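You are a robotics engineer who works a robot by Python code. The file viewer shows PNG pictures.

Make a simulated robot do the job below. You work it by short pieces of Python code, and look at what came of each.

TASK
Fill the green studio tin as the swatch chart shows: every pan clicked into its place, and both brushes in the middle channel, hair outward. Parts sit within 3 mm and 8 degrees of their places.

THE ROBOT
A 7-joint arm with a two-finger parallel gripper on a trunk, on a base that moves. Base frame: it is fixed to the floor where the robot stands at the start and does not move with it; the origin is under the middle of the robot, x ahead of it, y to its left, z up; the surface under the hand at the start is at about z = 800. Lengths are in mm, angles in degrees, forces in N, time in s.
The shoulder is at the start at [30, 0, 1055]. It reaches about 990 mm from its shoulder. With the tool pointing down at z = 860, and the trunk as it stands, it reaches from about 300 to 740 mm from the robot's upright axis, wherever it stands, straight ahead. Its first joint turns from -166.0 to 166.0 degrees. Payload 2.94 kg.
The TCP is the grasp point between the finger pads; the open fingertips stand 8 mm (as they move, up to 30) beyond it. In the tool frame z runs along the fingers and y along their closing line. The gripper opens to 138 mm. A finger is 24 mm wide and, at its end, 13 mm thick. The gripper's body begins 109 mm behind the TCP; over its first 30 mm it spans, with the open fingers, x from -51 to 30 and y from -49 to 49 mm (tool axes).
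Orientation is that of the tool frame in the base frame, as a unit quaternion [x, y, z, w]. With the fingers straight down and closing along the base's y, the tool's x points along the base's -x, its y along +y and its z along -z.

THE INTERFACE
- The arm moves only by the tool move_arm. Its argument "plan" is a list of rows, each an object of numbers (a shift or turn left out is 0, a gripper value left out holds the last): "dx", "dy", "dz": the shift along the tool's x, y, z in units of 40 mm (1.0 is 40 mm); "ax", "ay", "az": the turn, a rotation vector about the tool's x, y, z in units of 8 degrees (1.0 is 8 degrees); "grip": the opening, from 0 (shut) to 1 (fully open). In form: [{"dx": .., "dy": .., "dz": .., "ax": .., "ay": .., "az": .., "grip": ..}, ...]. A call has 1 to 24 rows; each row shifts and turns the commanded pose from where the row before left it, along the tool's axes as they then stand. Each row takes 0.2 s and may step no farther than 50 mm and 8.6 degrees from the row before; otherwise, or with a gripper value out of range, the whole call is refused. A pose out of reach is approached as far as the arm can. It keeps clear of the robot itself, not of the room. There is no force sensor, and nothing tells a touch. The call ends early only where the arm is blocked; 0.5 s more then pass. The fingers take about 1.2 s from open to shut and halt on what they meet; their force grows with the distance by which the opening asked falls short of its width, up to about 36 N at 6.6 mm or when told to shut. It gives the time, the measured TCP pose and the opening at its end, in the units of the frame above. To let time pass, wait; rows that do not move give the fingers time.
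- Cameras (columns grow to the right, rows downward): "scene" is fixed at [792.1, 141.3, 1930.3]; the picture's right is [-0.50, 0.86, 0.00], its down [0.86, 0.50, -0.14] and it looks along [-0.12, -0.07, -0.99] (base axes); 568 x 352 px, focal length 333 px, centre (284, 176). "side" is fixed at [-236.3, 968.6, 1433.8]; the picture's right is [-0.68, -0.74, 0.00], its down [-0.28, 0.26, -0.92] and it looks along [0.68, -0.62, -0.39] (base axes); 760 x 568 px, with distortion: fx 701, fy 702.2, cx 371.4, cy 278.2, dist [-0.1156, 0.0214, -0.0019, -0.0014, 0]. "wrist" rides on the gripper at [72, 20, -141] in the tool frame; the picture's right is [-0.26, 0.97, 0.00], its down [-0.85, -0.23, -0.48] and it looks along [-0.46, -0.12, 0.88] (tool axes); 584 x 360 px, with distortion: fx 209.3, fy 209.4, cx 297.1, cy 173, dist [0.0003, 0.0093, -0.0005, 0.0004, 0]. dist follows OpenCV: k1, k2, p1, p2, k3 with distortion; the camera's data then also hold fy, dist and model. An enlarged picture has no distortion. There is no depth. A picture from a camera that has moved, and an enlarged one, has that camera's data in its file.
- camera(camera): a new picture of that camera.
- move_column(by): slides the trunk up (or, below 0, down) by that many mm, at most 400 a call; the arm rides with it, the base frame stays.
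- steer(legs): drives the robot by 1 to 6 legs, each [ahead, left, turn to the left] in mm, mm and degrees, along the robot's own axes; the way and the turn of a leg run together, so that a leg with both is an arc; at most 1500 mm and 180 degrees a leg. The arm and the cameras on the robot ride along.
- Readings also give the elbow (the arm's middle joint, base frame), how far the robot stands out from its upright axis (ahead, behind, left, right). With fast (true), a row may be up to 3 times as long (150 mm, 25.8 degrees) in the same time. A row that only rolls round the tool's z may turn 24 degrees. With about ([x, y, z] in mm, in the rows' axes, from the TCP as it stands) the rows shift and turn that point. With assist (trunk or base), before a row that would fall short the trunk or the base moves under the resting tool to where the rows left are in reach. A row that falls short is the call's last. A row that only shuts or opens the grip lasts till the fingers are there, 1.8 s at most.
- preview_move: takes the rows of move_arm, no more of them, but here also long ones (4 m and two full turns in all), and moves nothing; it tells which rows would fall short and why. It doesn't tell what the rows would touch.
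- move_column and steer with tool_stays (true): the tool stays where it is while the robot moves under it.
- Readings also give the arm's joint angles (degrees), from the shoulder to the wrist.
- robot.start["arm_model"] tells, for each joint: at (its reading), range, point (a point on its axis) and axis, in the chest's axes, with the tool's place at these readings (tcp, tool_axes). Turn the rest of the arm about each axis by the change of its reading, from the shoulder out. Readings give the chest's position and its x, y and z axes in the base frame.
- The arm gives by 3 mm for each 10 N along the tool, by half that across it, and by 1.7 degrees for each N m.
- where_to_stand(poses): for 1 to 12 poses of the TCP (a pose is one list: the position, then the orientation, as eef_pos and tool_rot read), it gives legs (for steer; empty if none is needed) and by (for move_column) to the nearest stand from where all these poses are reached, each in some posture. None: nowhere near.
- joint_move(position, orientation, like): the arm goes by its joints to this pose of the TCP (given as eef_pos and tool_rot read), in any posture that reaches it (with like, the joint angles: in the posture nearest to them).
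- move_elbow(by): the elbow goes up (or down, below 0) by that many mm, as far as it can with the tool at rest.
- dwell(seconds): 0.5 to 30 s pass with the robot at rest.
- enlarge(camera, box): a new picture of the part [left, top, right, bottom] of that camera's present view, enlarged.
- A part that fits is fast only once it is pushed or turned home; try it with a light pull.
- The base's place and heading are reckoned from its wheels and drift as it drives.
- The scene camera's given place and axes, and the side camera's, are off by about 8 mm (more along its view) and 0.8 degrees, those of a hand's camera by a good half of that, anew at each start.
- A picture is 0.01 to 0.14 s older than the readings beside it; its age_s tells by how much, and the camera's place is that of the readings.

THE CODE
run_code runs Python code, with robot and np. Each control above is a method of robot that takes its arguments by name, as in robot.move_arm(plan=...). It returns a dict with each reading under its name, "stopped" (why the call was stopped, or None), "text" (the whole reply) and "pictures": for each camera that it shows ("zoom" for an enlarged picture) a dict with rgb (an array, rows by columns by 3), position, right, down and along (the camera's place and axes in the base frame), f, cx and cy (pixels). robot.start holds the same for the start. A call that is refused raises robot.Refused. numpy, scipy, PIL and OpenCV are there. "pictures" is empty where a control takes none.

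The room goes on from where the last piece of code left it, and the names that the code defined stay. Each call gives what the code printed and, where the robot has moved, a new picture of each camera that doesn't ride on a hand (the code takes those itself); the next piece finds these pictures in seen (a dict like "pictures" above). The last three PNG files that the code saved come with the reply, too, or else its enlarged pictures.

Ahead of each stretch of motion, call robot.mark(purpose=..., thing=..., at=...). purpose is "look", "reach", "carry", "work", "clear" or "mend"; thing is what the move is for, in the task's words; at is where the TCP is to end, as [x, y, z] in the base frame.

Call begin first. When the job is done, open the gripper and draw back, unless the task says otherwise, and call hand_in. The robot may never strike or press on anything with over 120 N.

Request:
begin()

```text
The code runs in /workdir/runs/start0.
clock: 0.0
eef_pos: [438.1, 39.2, 1111.9]
tool_rot: [0.0, 1.0, 0.001, 0.0]
opening: 138.1
joint angles: [-12.4, 4.0, -7.3, 96.2, 0.5, 79.8, 4.9]
elbow: [89.0, 7.6, 1412.2]
trunk travel left (down, up): [-275.0, 179.0]
robot x, y, heading: [2.4, 1.7, 0.1]
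stands out: [489.0, 283.0, 283.0, 283.0]
chest position: [0.3, 0.6, 1054.0]
chest axes: [[1.0, 0.0, 0.0], [0.0, 1.0, 0.0], [0.0, 0.0, 1.0]]
at 0 s; pictures: scene, side
```

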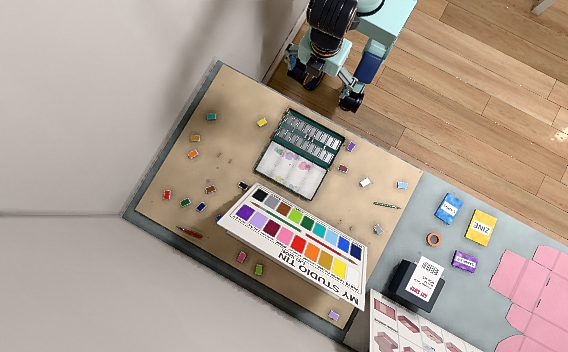

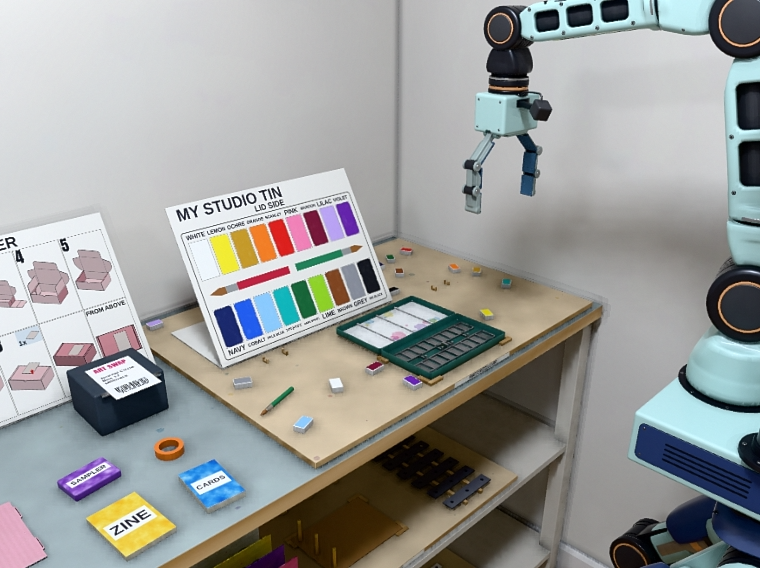

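```python
from PIL import Image
import cv2, json
print(robot.start.keys())
for k,v in robot.start.items():
    if k!='pictures': print(k,v)
def save(p,name,s=1):
    im=Image.fromarray(p['rgb'] if isinstance(p,dict) else p)
    if s!=1: im=im.resize((int(im.width*s),int(im.height*s)),Image.LANCZOS)
    im.save(name)
r=robot.enlarge(camera='side',box=[160,160,400,370]); save(r['pictures']['zoom'],'a.png')
print({k:v for k,v in r['pictures']['zoom'].items() if k!='rgb'}, r['pictures']['zoom']['rgb'].shape)
r=robot.enlarge(camera='scene',box=[120,50,430,340]); save(r['pictures']['zoom'],'b.png')
r=robot.camera(camera='wrist'); save(r['pictures']['wrist'],'c.png',2)
print({k:v for k,v in r['pictures']['wrist'].items() if k!='rgb'})
```

```text
dict_keys(['stopped', 'text', 'clock', 'eef_pos', 'tool_rot', 'opening', 'joint angles', 'elbow', 'trunk travel left (down, up)', 'robot x, y, heading', 'stands out', 'chest position', 'chest axes', 'pictures', 'arm_model'])
stopped None
text clock: 0.0
eef_pos: [438.1, 39.2, 1111.9]
tool_rot: [0.0, 1.0, 0.001, 0.0]
opening: 138.1
joint angles: [-12.4, 4.0, -7.3, 96.2, 0.5, 79.8, 4.9]
elbow: [89.0, 7.6, 1412.2]
trunk travel left (down, up): [-275.0, 179.0]
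robot x, y, heading: [2.4, 1.7, 0.1]
stands out: [489.0, 283.0, 283.0, 283.0]
chest position: [0.3, 0.6, 1054.0]
chest axes: [[1.0, 0.0, 0.0], [0.0, 1.0, 0.0], [0.0, 0.0, 1.0]]
clock 0.0
eef_pos [438.1, 39.2, 1111.9]
tool_rot [0.0, 1.0, 0.001, 0.0]
opening 138.1
joint angles [-12.4, 4.0, -7.3, 96.2, 0.5, 79.8, 4.9]
elbow [89.0, 7.6, 1412.2]
trunk travel left (down, up) [-275.0, 179.0]
robot x, y, heading [2.4, 1.7, 0.1]
stands out [489.0, 283.0, 283.0, 283.0]
chest position [0.3, 0.6, 1054.0]
chest axes [[1.0, 0.0, 0.0], [0.0, 1.0, 0.0], [0.0, 0.0, 1.0]]
arm_model {'at': [-12.35, 4.04, -7.33, 96.17, 0.53, 79.82, 4.94], 'range': [[-164.0, 164.0], [-84.0, 118.0], [-147.0, 147.0], [2.0, 147.0], [-164.0, 164.0], [-115.0, 115.0], [-172.0, 172.0]], 'point': [[30.0, 0.0, -140.0], [30.0, 0.0, 0.0], [37.4, 1.6, 107.7], [88.8, 8.4, 356.7], [204.6, 18.7, 370.6], [438.0, 38.9, 328.5], [438.0, 38.9, 258.5]], 'axis': [[0.0, 0.0, -1.0], [-0.2139, 0.9769, 0.0], [0.0688, 0.0151, 0.9975], [-0.0878, 0.9961, -0.009], [0.9806, 0.0849, -0.1767], [-0.0862, 0.9963, 0.0001], [0.0, 0.0001, -1.0]], 'slides': [False, False, False, False, False, False, False], 'tcp': [438.0, 39.0, 56.5], 'tool_axes': [[-1.0, -0.0001, 0.0], [-0.0001, 1.0, 0.0001], [0.0, 0.0001, -1.0]]}
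{'position': array([-236.3,  968.6, 1433.8]), 'right': array([-0.6776, -0.7354,  0.    ]), 'down': array([-0.2843,  0.262 , -0.9223]), 'along': array([ 0.6782, -0.6249, -0.3866]), 'f': 1877.6, 'cx': 627.9, 'cy': 319.4, 'age_s': 0.043} (568, 760, 3)
{'position': array([ 366.1,   56.6, 1252.5]), 'right': array([ 2.624e-01,  9.650e-01, -9.000e-04]), 'down': array([ 0.8493, -0.2305,  0.4749]), 'along': array([ 0.4581, -0.1253, -0.88  ]), 'f': 209.3, 'cx': 297.1, 'cy': 173.0, 'fy': 209.4, 'dist': array([ 0.0003,  0.0093, -0.0005,  0.0004,  0.    ]), 'model': 'radial', 'age_s': 0.043}
at 0 s; pictures: a.png, b.png, c.png
```

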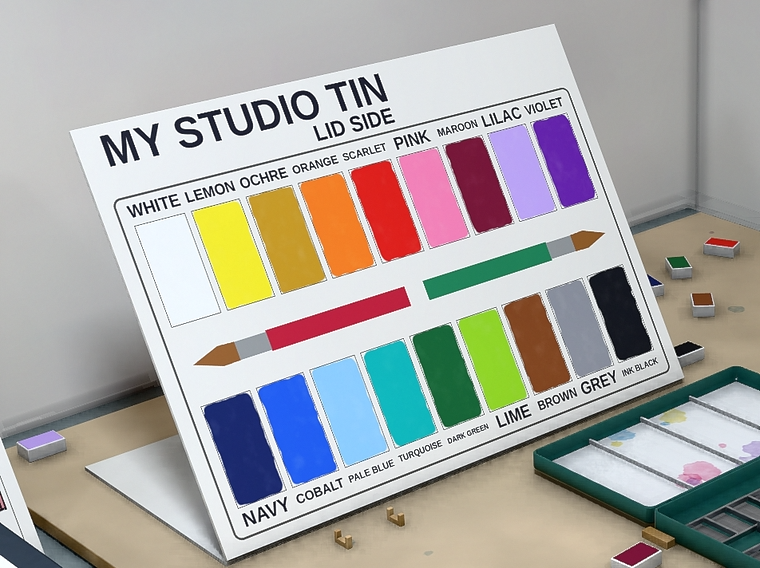

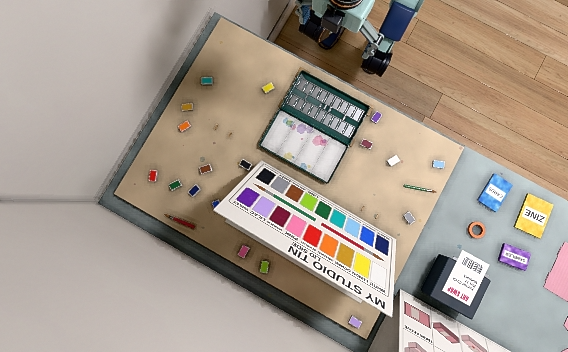

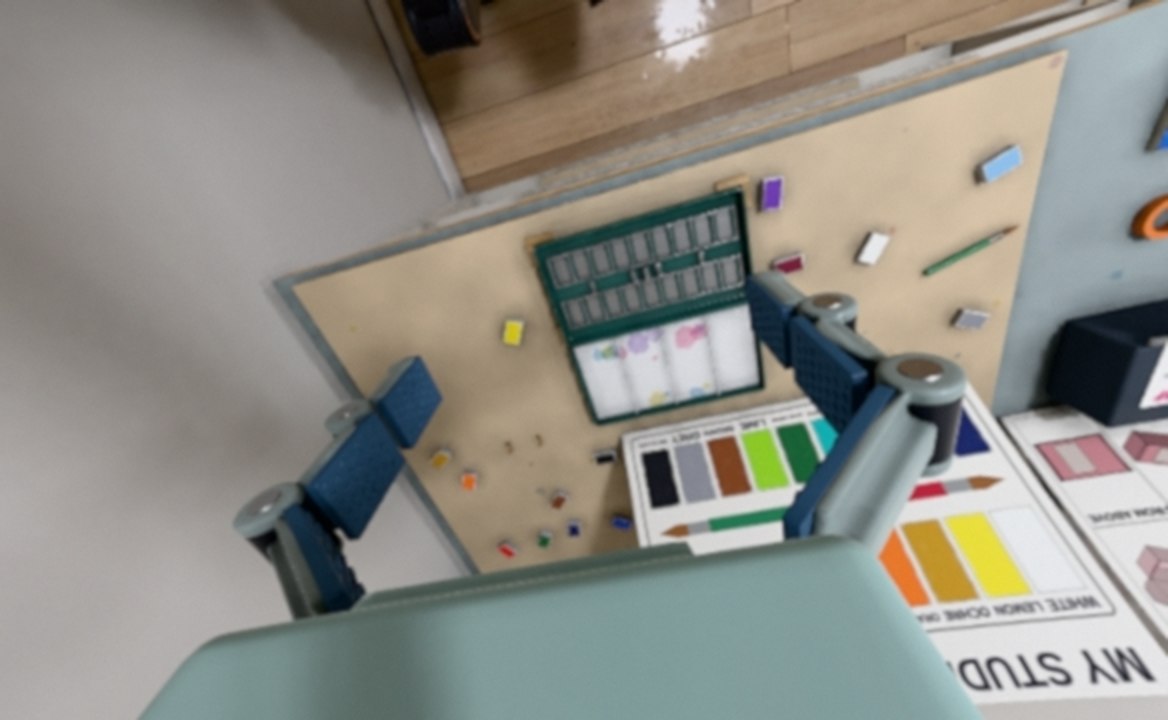

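```python
def zoom(cam,box,name=None,s=1):
    r=robot.enlarge(camera=cam,box=[int(round(b)) for b in box]); p=r['pictures']['zoom']
    if name: save(p,name,s)
    return p
zs=zoom('scene',[255,100,355,205],'a.png',2)
zd=zoom('side',[370,300,510,400],'b.png',2)
zw=zoom('wrist',[255,80,395,180],'c.png',2)
for z in (zs,zd,zw): print({k:v for k,v in z.items() if k!='rgb'}, z['rgb'].shape)
```

```text
{'position': array([ 792.1,  141.3, 1930.3]), 'right': array([-0.5024,  0.8647,  0.    ]), 'down': array([ 0.8566,  0.4977, -0.1362]), 'along': array([-0.1178, -0.0684, -0.9907]), 'f': 1117.2, 'cx': 213.6, 'cy': 254.8, 'age_s': 0.04} (352, 568, 3)
{'position': array([-236.3,  968.6, 1433.8]), 'right': array([-0.6776, -0.7354,  0.    ]), 'down': array([-0.2843,  0.262 , -0.9223]), 'along': array([ 0.6782, -0.6249, -0.3866]), 'f': 3768.1, 'cx': 7.4, 'cy': -104.6, 'age_s': 0.043} (568, 760, 3)
{'position': array([ 366.1,   56.6, 1252.5]), 'right': array([ 2.624e-01,  9.650e-01, -9.000e-04]), 'down': array([ 0.8493, -0.2305,  0.4749]), 'along': array([ 0.4581, -0.1253, -0.88  ]), 'f': 753.3, 'cx': 191.7, 'cy': 334.0, 'age_s': 0.043} (359, 584, 3)
at 0 s; pictures: a.png, b.png, c.png
```

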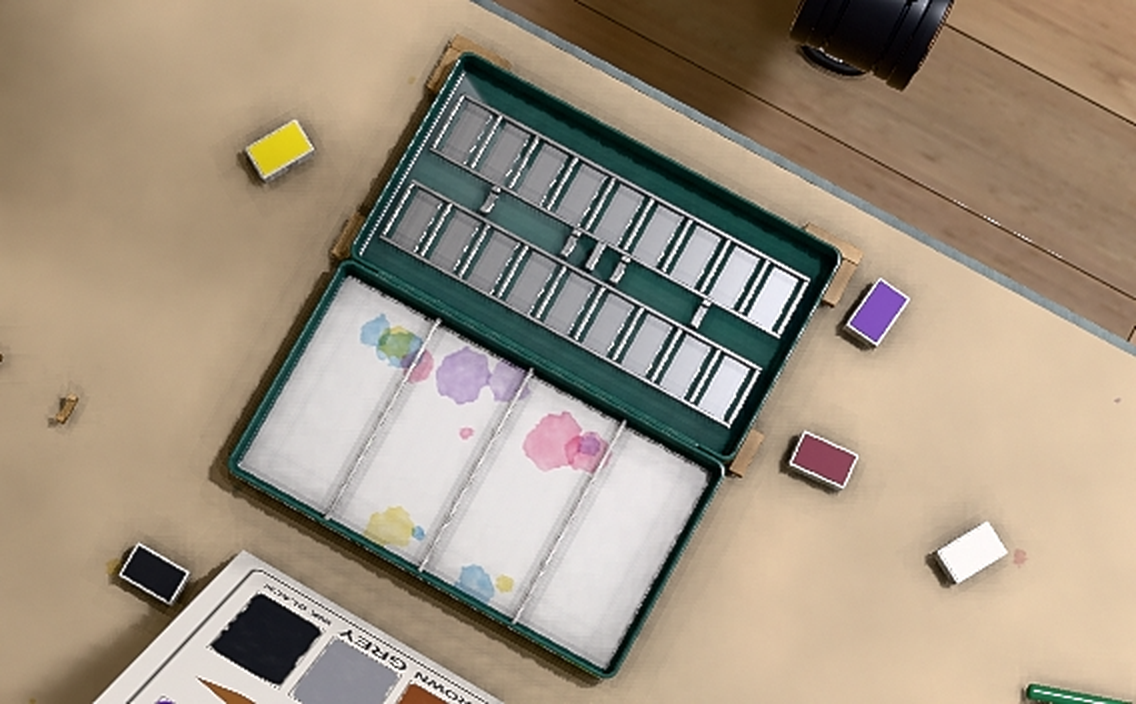

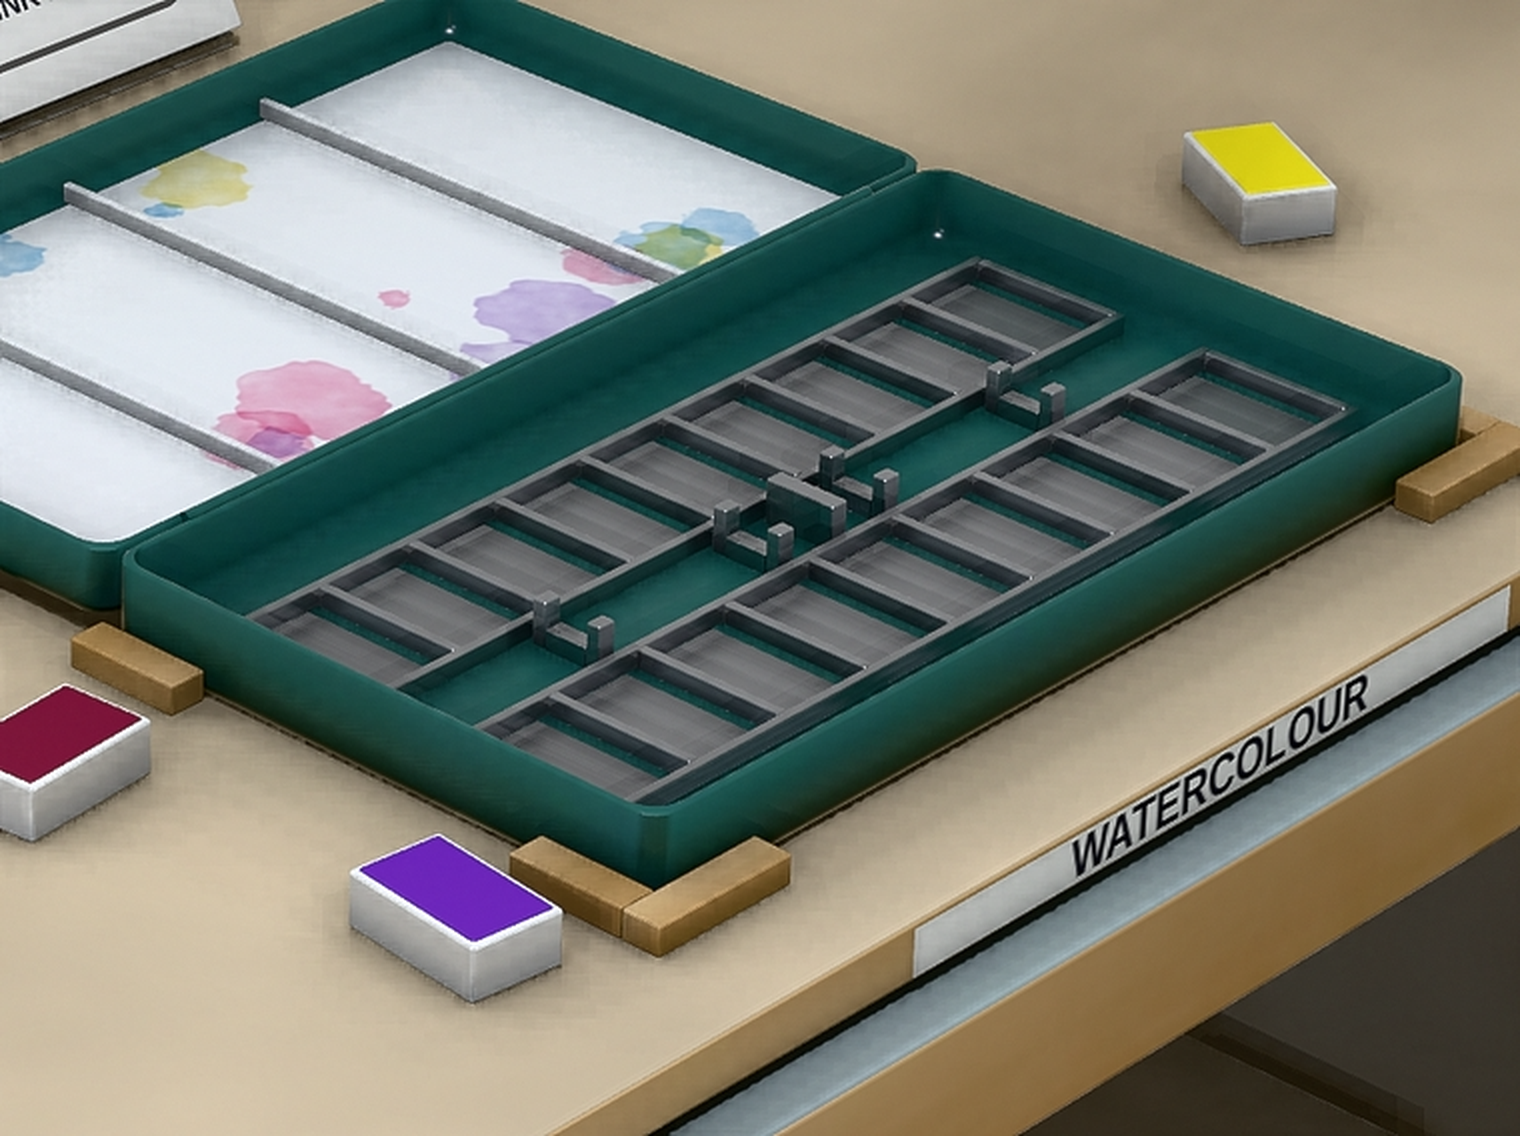

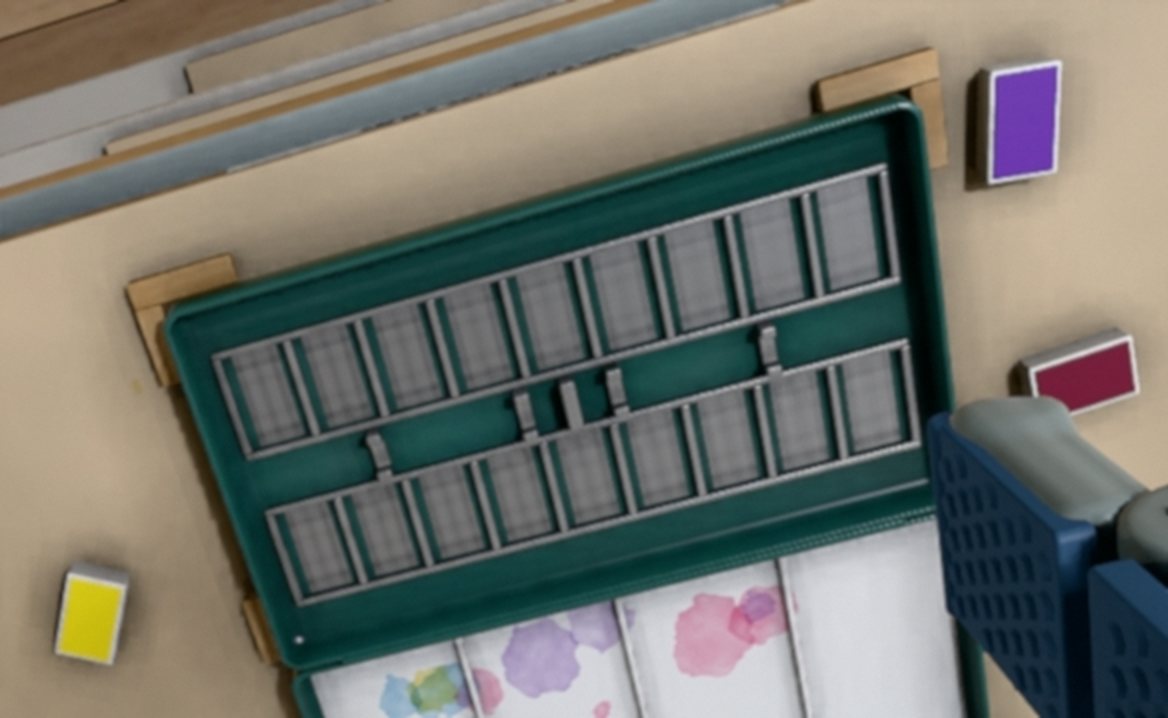

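```python
z1=zoom('scene',[135,90,275,250],'a.png',2.5)
z2=zoom('scene',[310,130,440,260],'b.png',2.5)
z3=zoom('scene',[210,210,380,340],'c.png',2.5)
```

```text
at 0 s; pictures: a.png, b.png, c.png
```

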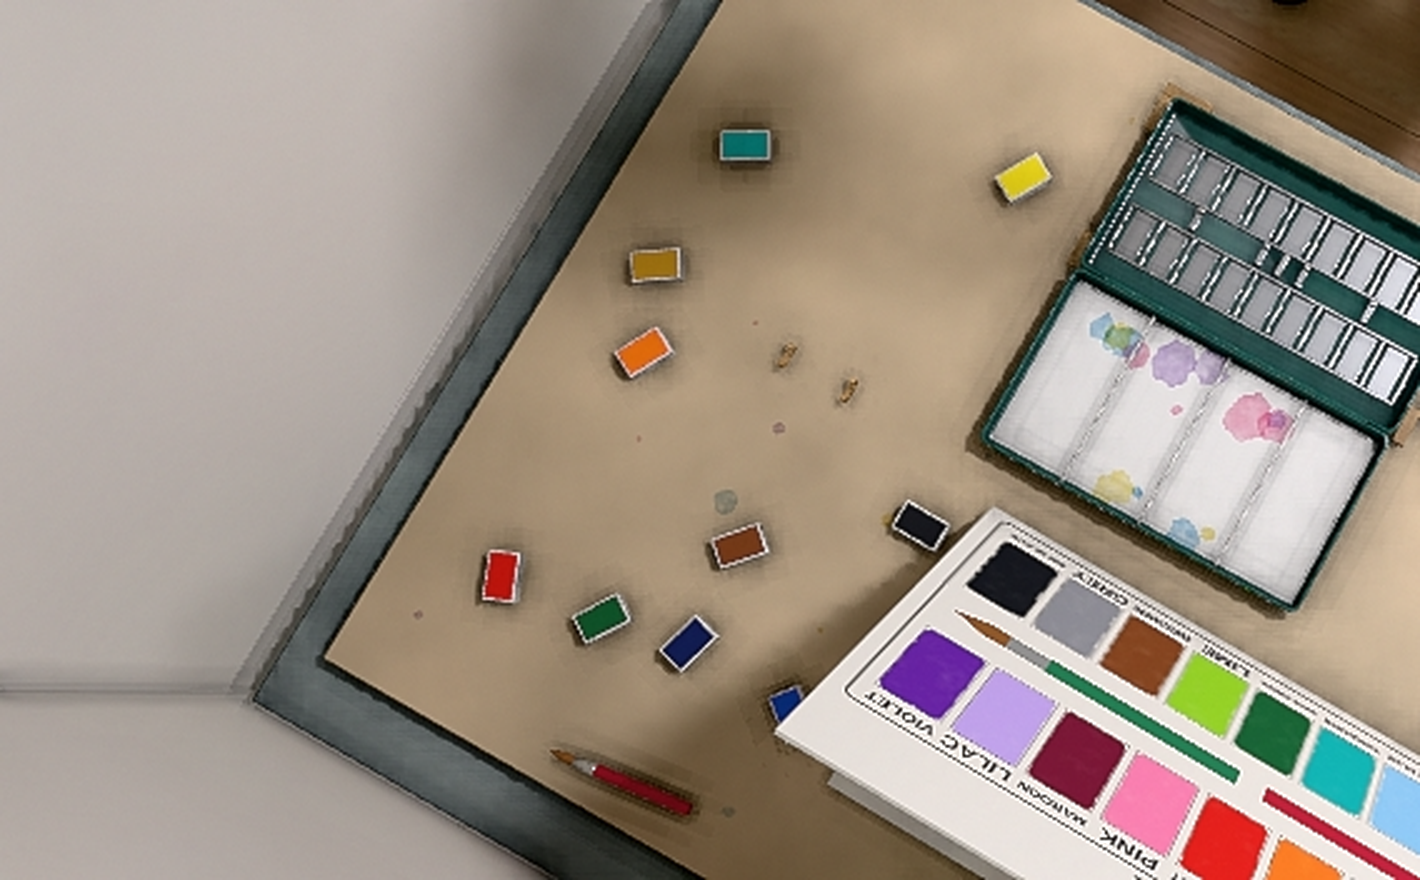

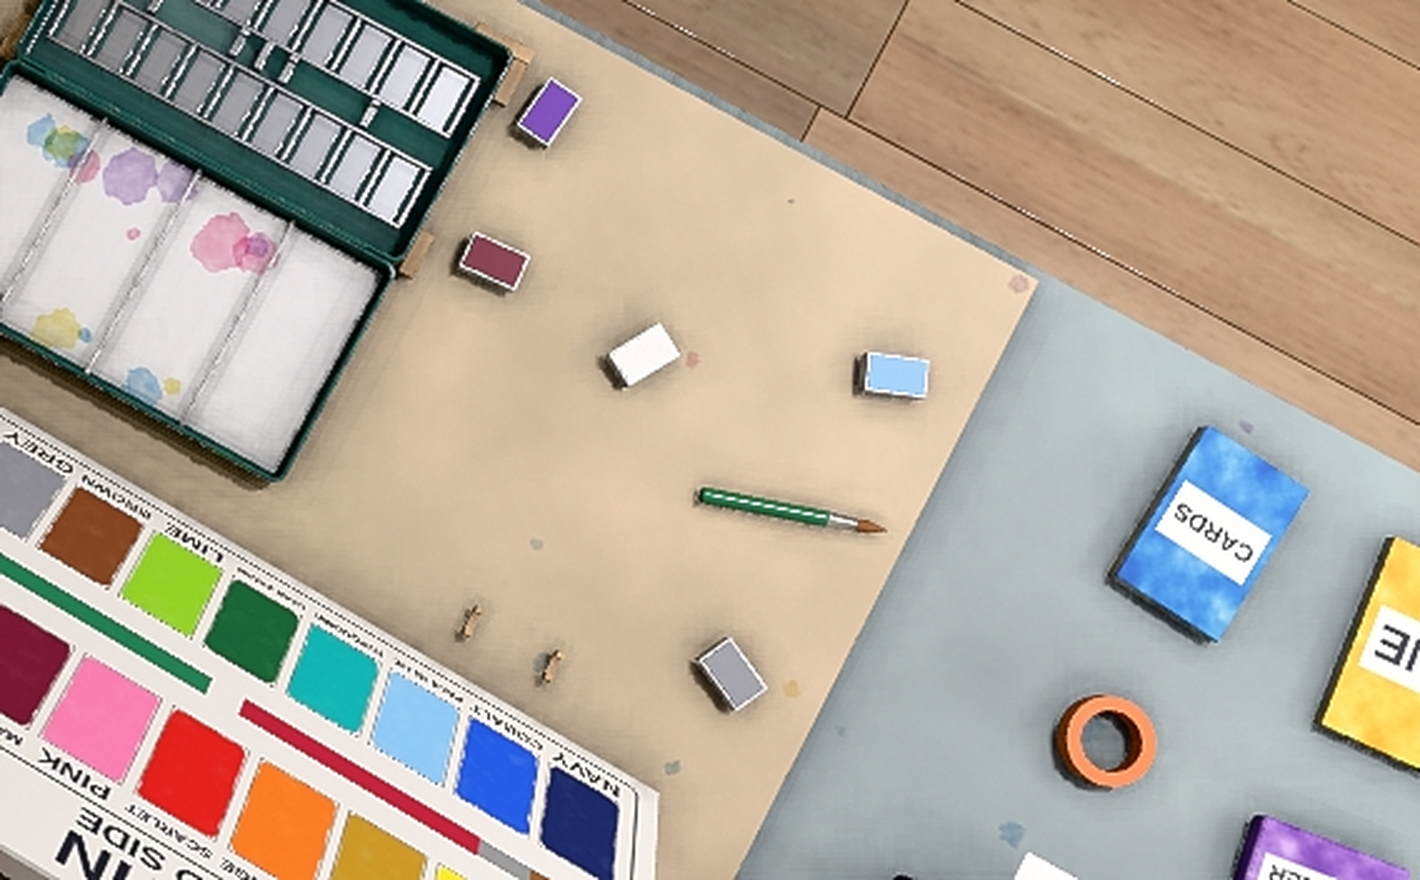

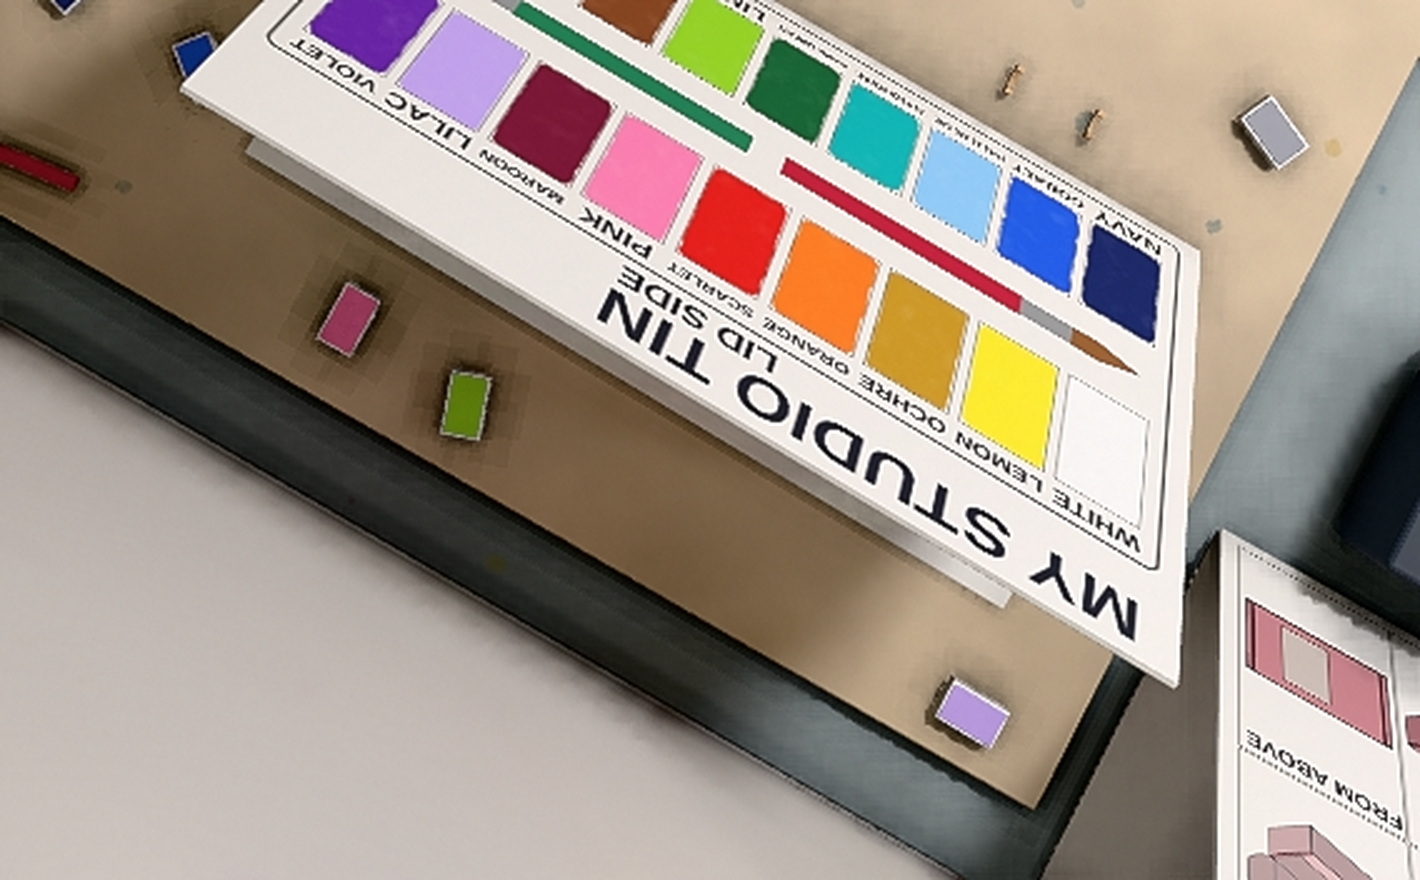

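```python
z4=zoom('side',[370,230,530,330],'a.png',2)
z5=zoom('side',[215,340,400,450],'b.png',2)
z6=zoom('wrist',[200,200,340,300],'c.png',2)
```

```text
at 0 s; pictures: a.png, b.png, c.png
```

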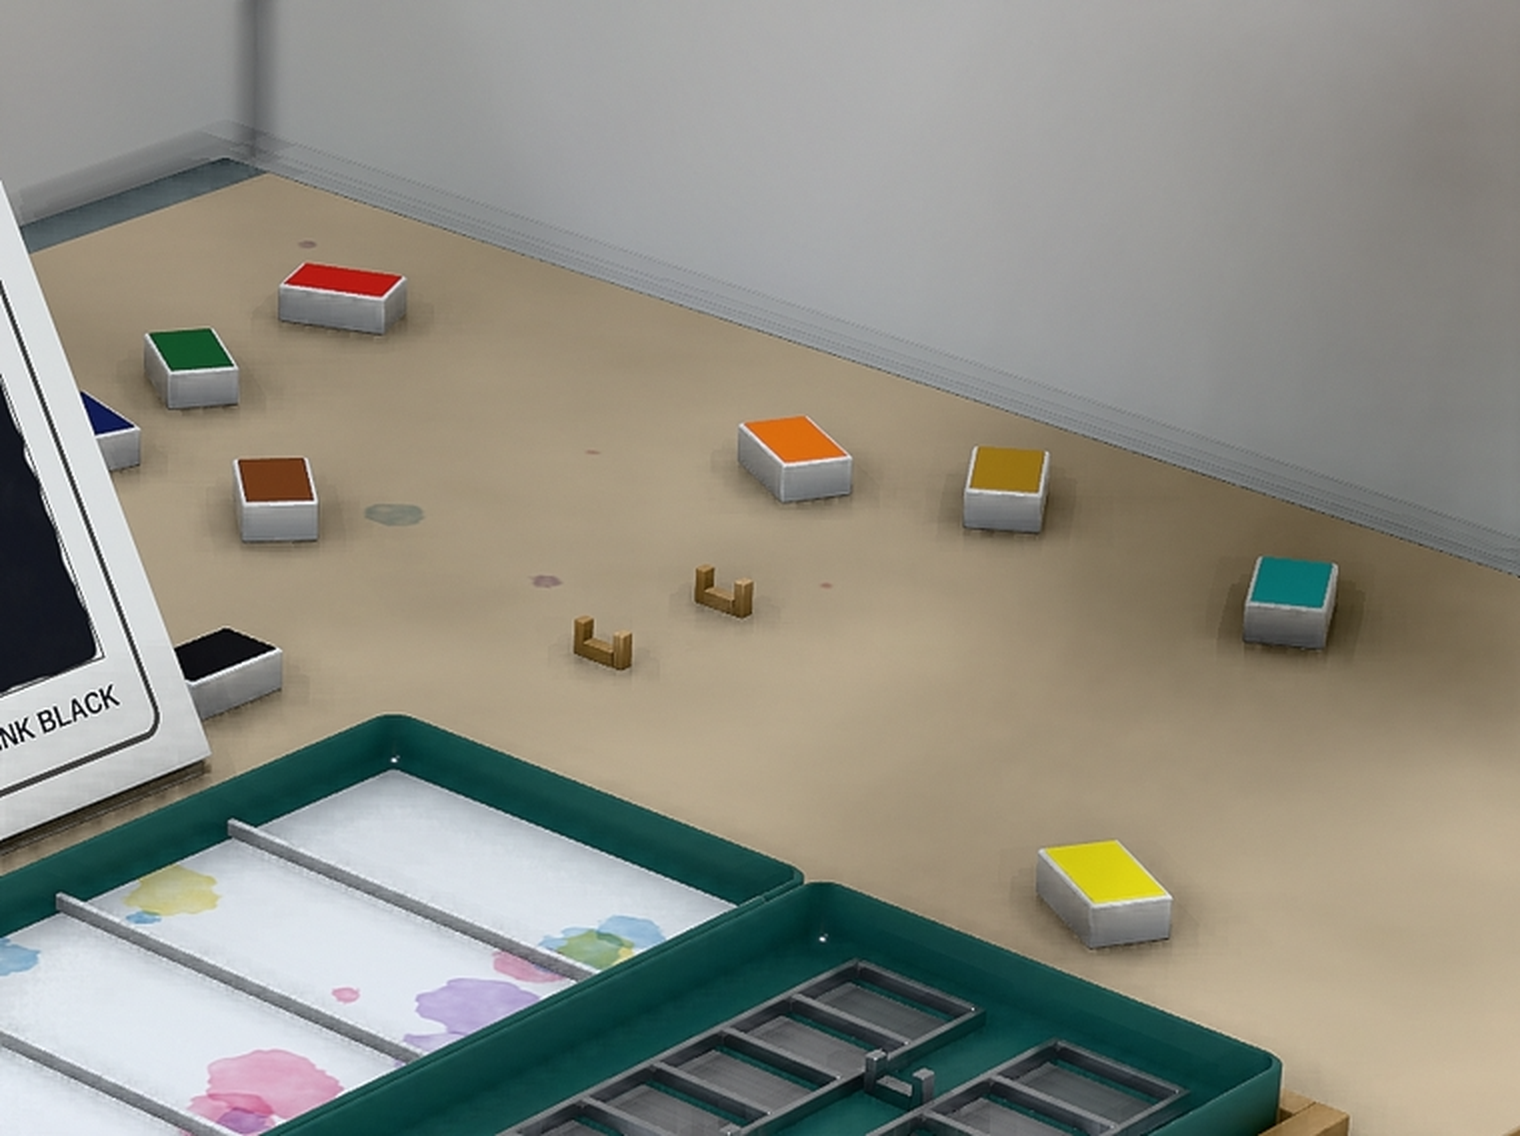

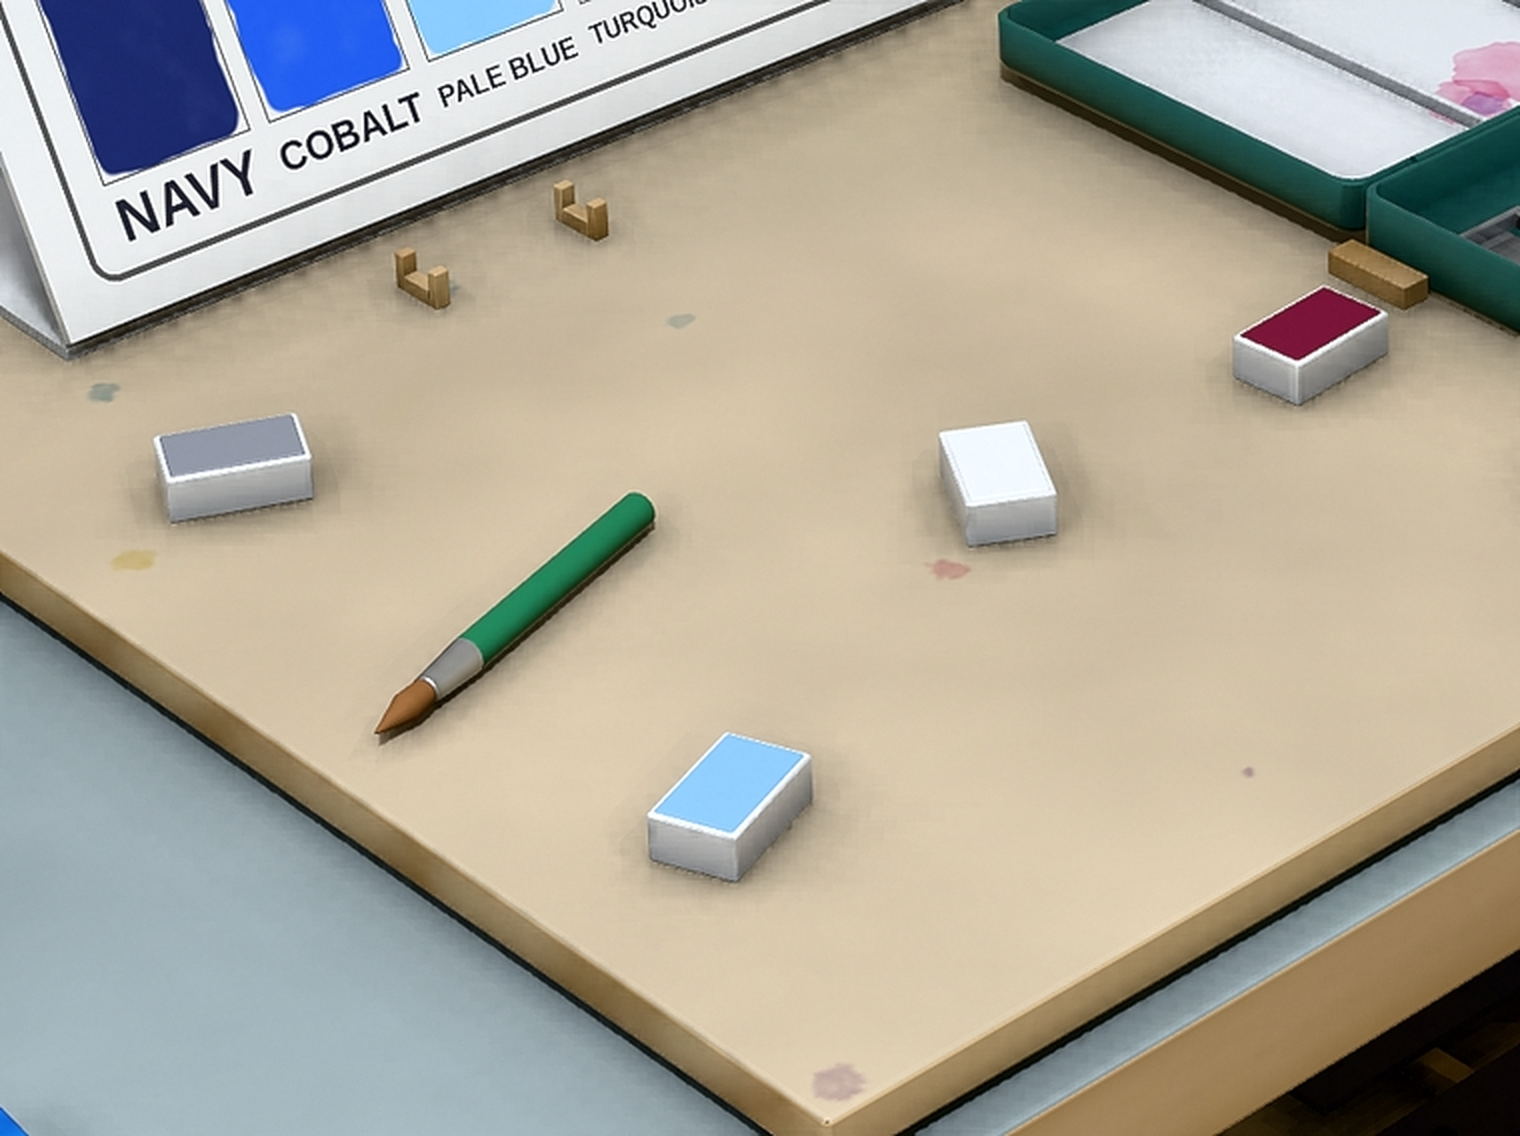

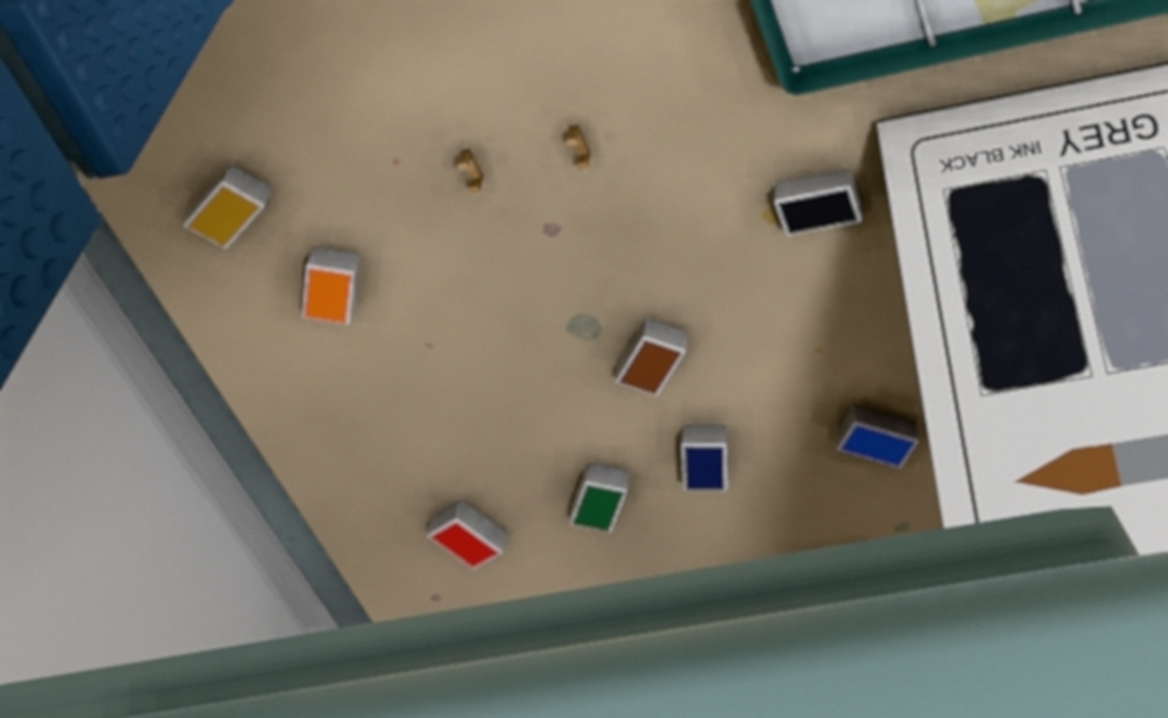

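```python
def ray(p,u,v):
    x=(u-p['cx'])/p['f']; y=(v-p['cy'])/p.get('fy',p['f'])
    if 'dist' in p and p['dist'] is not None:
        K=np.array([[p['f'],0,p['cx']],[0,p.get('fy',p['f']),p['cy']],[0,0,1]])
        x,y=cv2.undistortPoints(np.array([[[u,v]]],float),K,np.array(p['dist'],float))[0,0]
    d=np.array(p['right'])*x+np.array(p['down'])*y+np.array(p['along'])
    return np.array(p['position'],float),d/np.linalg.norm(d)
def onz(p,u,v,z):
    o,d=ray(p,u,v); return o+d*(z-o[2])/d[2]
def tri(rays):
    A=np.zeros((3,3));b=np.zeros(3)
    for o,d in rays:
        M=np.eye(3)-np.outer(d,d);A+=M;b+=M@o
    X=np.linalg.solve(A,b)
    return X,[round(float(np.linalg.norm(np.cross(X-o,d))),1) for o,d in rays]
np.set_printoptions(precision=1,suppress=True,linewidth=160)
pts1=dict(turq=(745,145),lemon=(1023,177),ochre=(655,264),orange=(644,352),brown=(739,545),black=(920,525),scarlet=(501,576),dgreen=(601,618),navy=(689,643),cobalt=(793,708),redtip=(551,751),redend=(692,808),corner=(326,656),chartbot=(996,508))
for k,(u,v) in pts1.items(): print(k,onz(z1,u/2.5,v/2.5,810))
pts2=dict(violet=(549,112),maroon=(495,262),white=(644,354),pblue=(896,375),grey=(731,674),gtip=(888,530),gend=(700,494),corner=(1038,281),chartbot=(658,793))
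for k,(u,v) in pts2.items(): print(k,onz(z2,u/2.5,v/2.5,810))
pts3=dict(pink=(349,318),lime=(465,405),lilac=(972,712),corner=(1035,808),base1=(246,152),base2=(1005,607))
for k,(u,v) in pts3.items(): print(k,onz(z3,u/2.5,v/2.5,810))
print(tri([ray(z1,1023/2.5,177/2.5),ray(z4,1104/2,872/2),ray(zw,92/2,618/2)]))
print(tri([ray(z2,549/2.5,112/2.5),ray(zd,456/2,889/2),ray(zw,1023/2,122/2)]))
print(tri([ray(z1,501/2.5,576/2.5),ray(z4,343/2,280/2),ray(z6,465/2,544/2)]))
side=robot.start['pictures']['side']; scene=robot.start['pictures']['scene']
print('chart top',tri([ray(z3,180/2.5,88/2.5),ray(side,345,168)]),tri([ray(z3,1177/2.5,687/2.5),ray(side,165,209)]))
```

```text
turq [ 604.8 -259.8  810. ]
lemon [534.4 -97.1 810. ]
ochre [ 698.7 -267.8  810. ]
orange [ 749.7 -243.7  810. ]
brown [ 822.5 -128.8  810. ]
black [756.1 -39.2 810. ]
scarlet [ 911.9 -244.8  810. ]
dgreen [ 902.8 -178.   810. ]
navy [ 888.7 -123.5  810. ]
cobalt [890.3 -48.1 810. ]
redtip [ 985.8 -161.   810. ]
redend [971.7 -69.3 810. ]
corner [1006.4 -310.3  810. ]
chartbot [723.6  -4.1 810. ]
violet [454.5 212.3 810. ]
maroon [535.9 225.7 810. ]
white [539.3 312.5 810. ]
pblue [485.4 426.3 810. ]
grey [657.1 424.3 810. ]
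gtip [555.9 458.4 810. ]
gend [586.9 369.6 810. ]
corner [407.3 466.1 810. ]
chartbot [725.6 420.4 810. ]
pink [960.8  78.6 810. ]
lime [967.8 148.3 810. ]
lilac [968.6 428.4 810. ]
corner [991.5 475.1 810. ]
base1 [918.2  -6.1 810. ]
base2 [918.9 418.9 810. ]
(array([546.4, -87.7, 821.6]), [11.1, 11.5, 2.7])
(array([468.4, 213.6, 817.7]), [11.2, 8.8, 7.7])
(array([ 919. , -235.4,  816.5]), [10.5, 14.0, 3.9])
chart top (array([ 886.2,    0.5, 1070.4]), [8.1, 8.1]) (array([ 885.8,  428.4, 1066.6]), [5.6, 5.6])
at 0 s; pictures: none, as the robot has not moved
```

```python
za=zoom('scene',[240,0,440,140],'a.png',2)
zb=zoom('side',[440,280,760,568],'b.png',1.5)
zc=zoom('side',[120,150,280,400],'c.png',1.5)
from scipy.spatial.transform import Rotation as Rot
q=[0,1,0,0]
for p in ([961,79,808],[968,148,808],[969,428,808],[912,-245,808],[890,-48,808],[980,-110,808],[657,424,808],[750,-244,808]):
    r=robot.where_to_stand(poses=[p+q]); print(p,r['text'] if isinstance(r,dict) else r)
```

```text
[961, 79, 808] legs: None
by: None
[968, 148, 808] legs: None
by: None
[969, 428, 808] legs: None
by: None
[912, -245, 808] legs: None
by: None
[890, -48, 808] legs: None
by: None
[980, -110, 808] legs: None
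by: None
[657, 424, 808] legs: [[75.0, 300.0, 0.0]]
by: 0.0
[750, -244, 808] legs: None
by: None
at 0 s; pictures: scene, side, a.png, b.png, c.png
```

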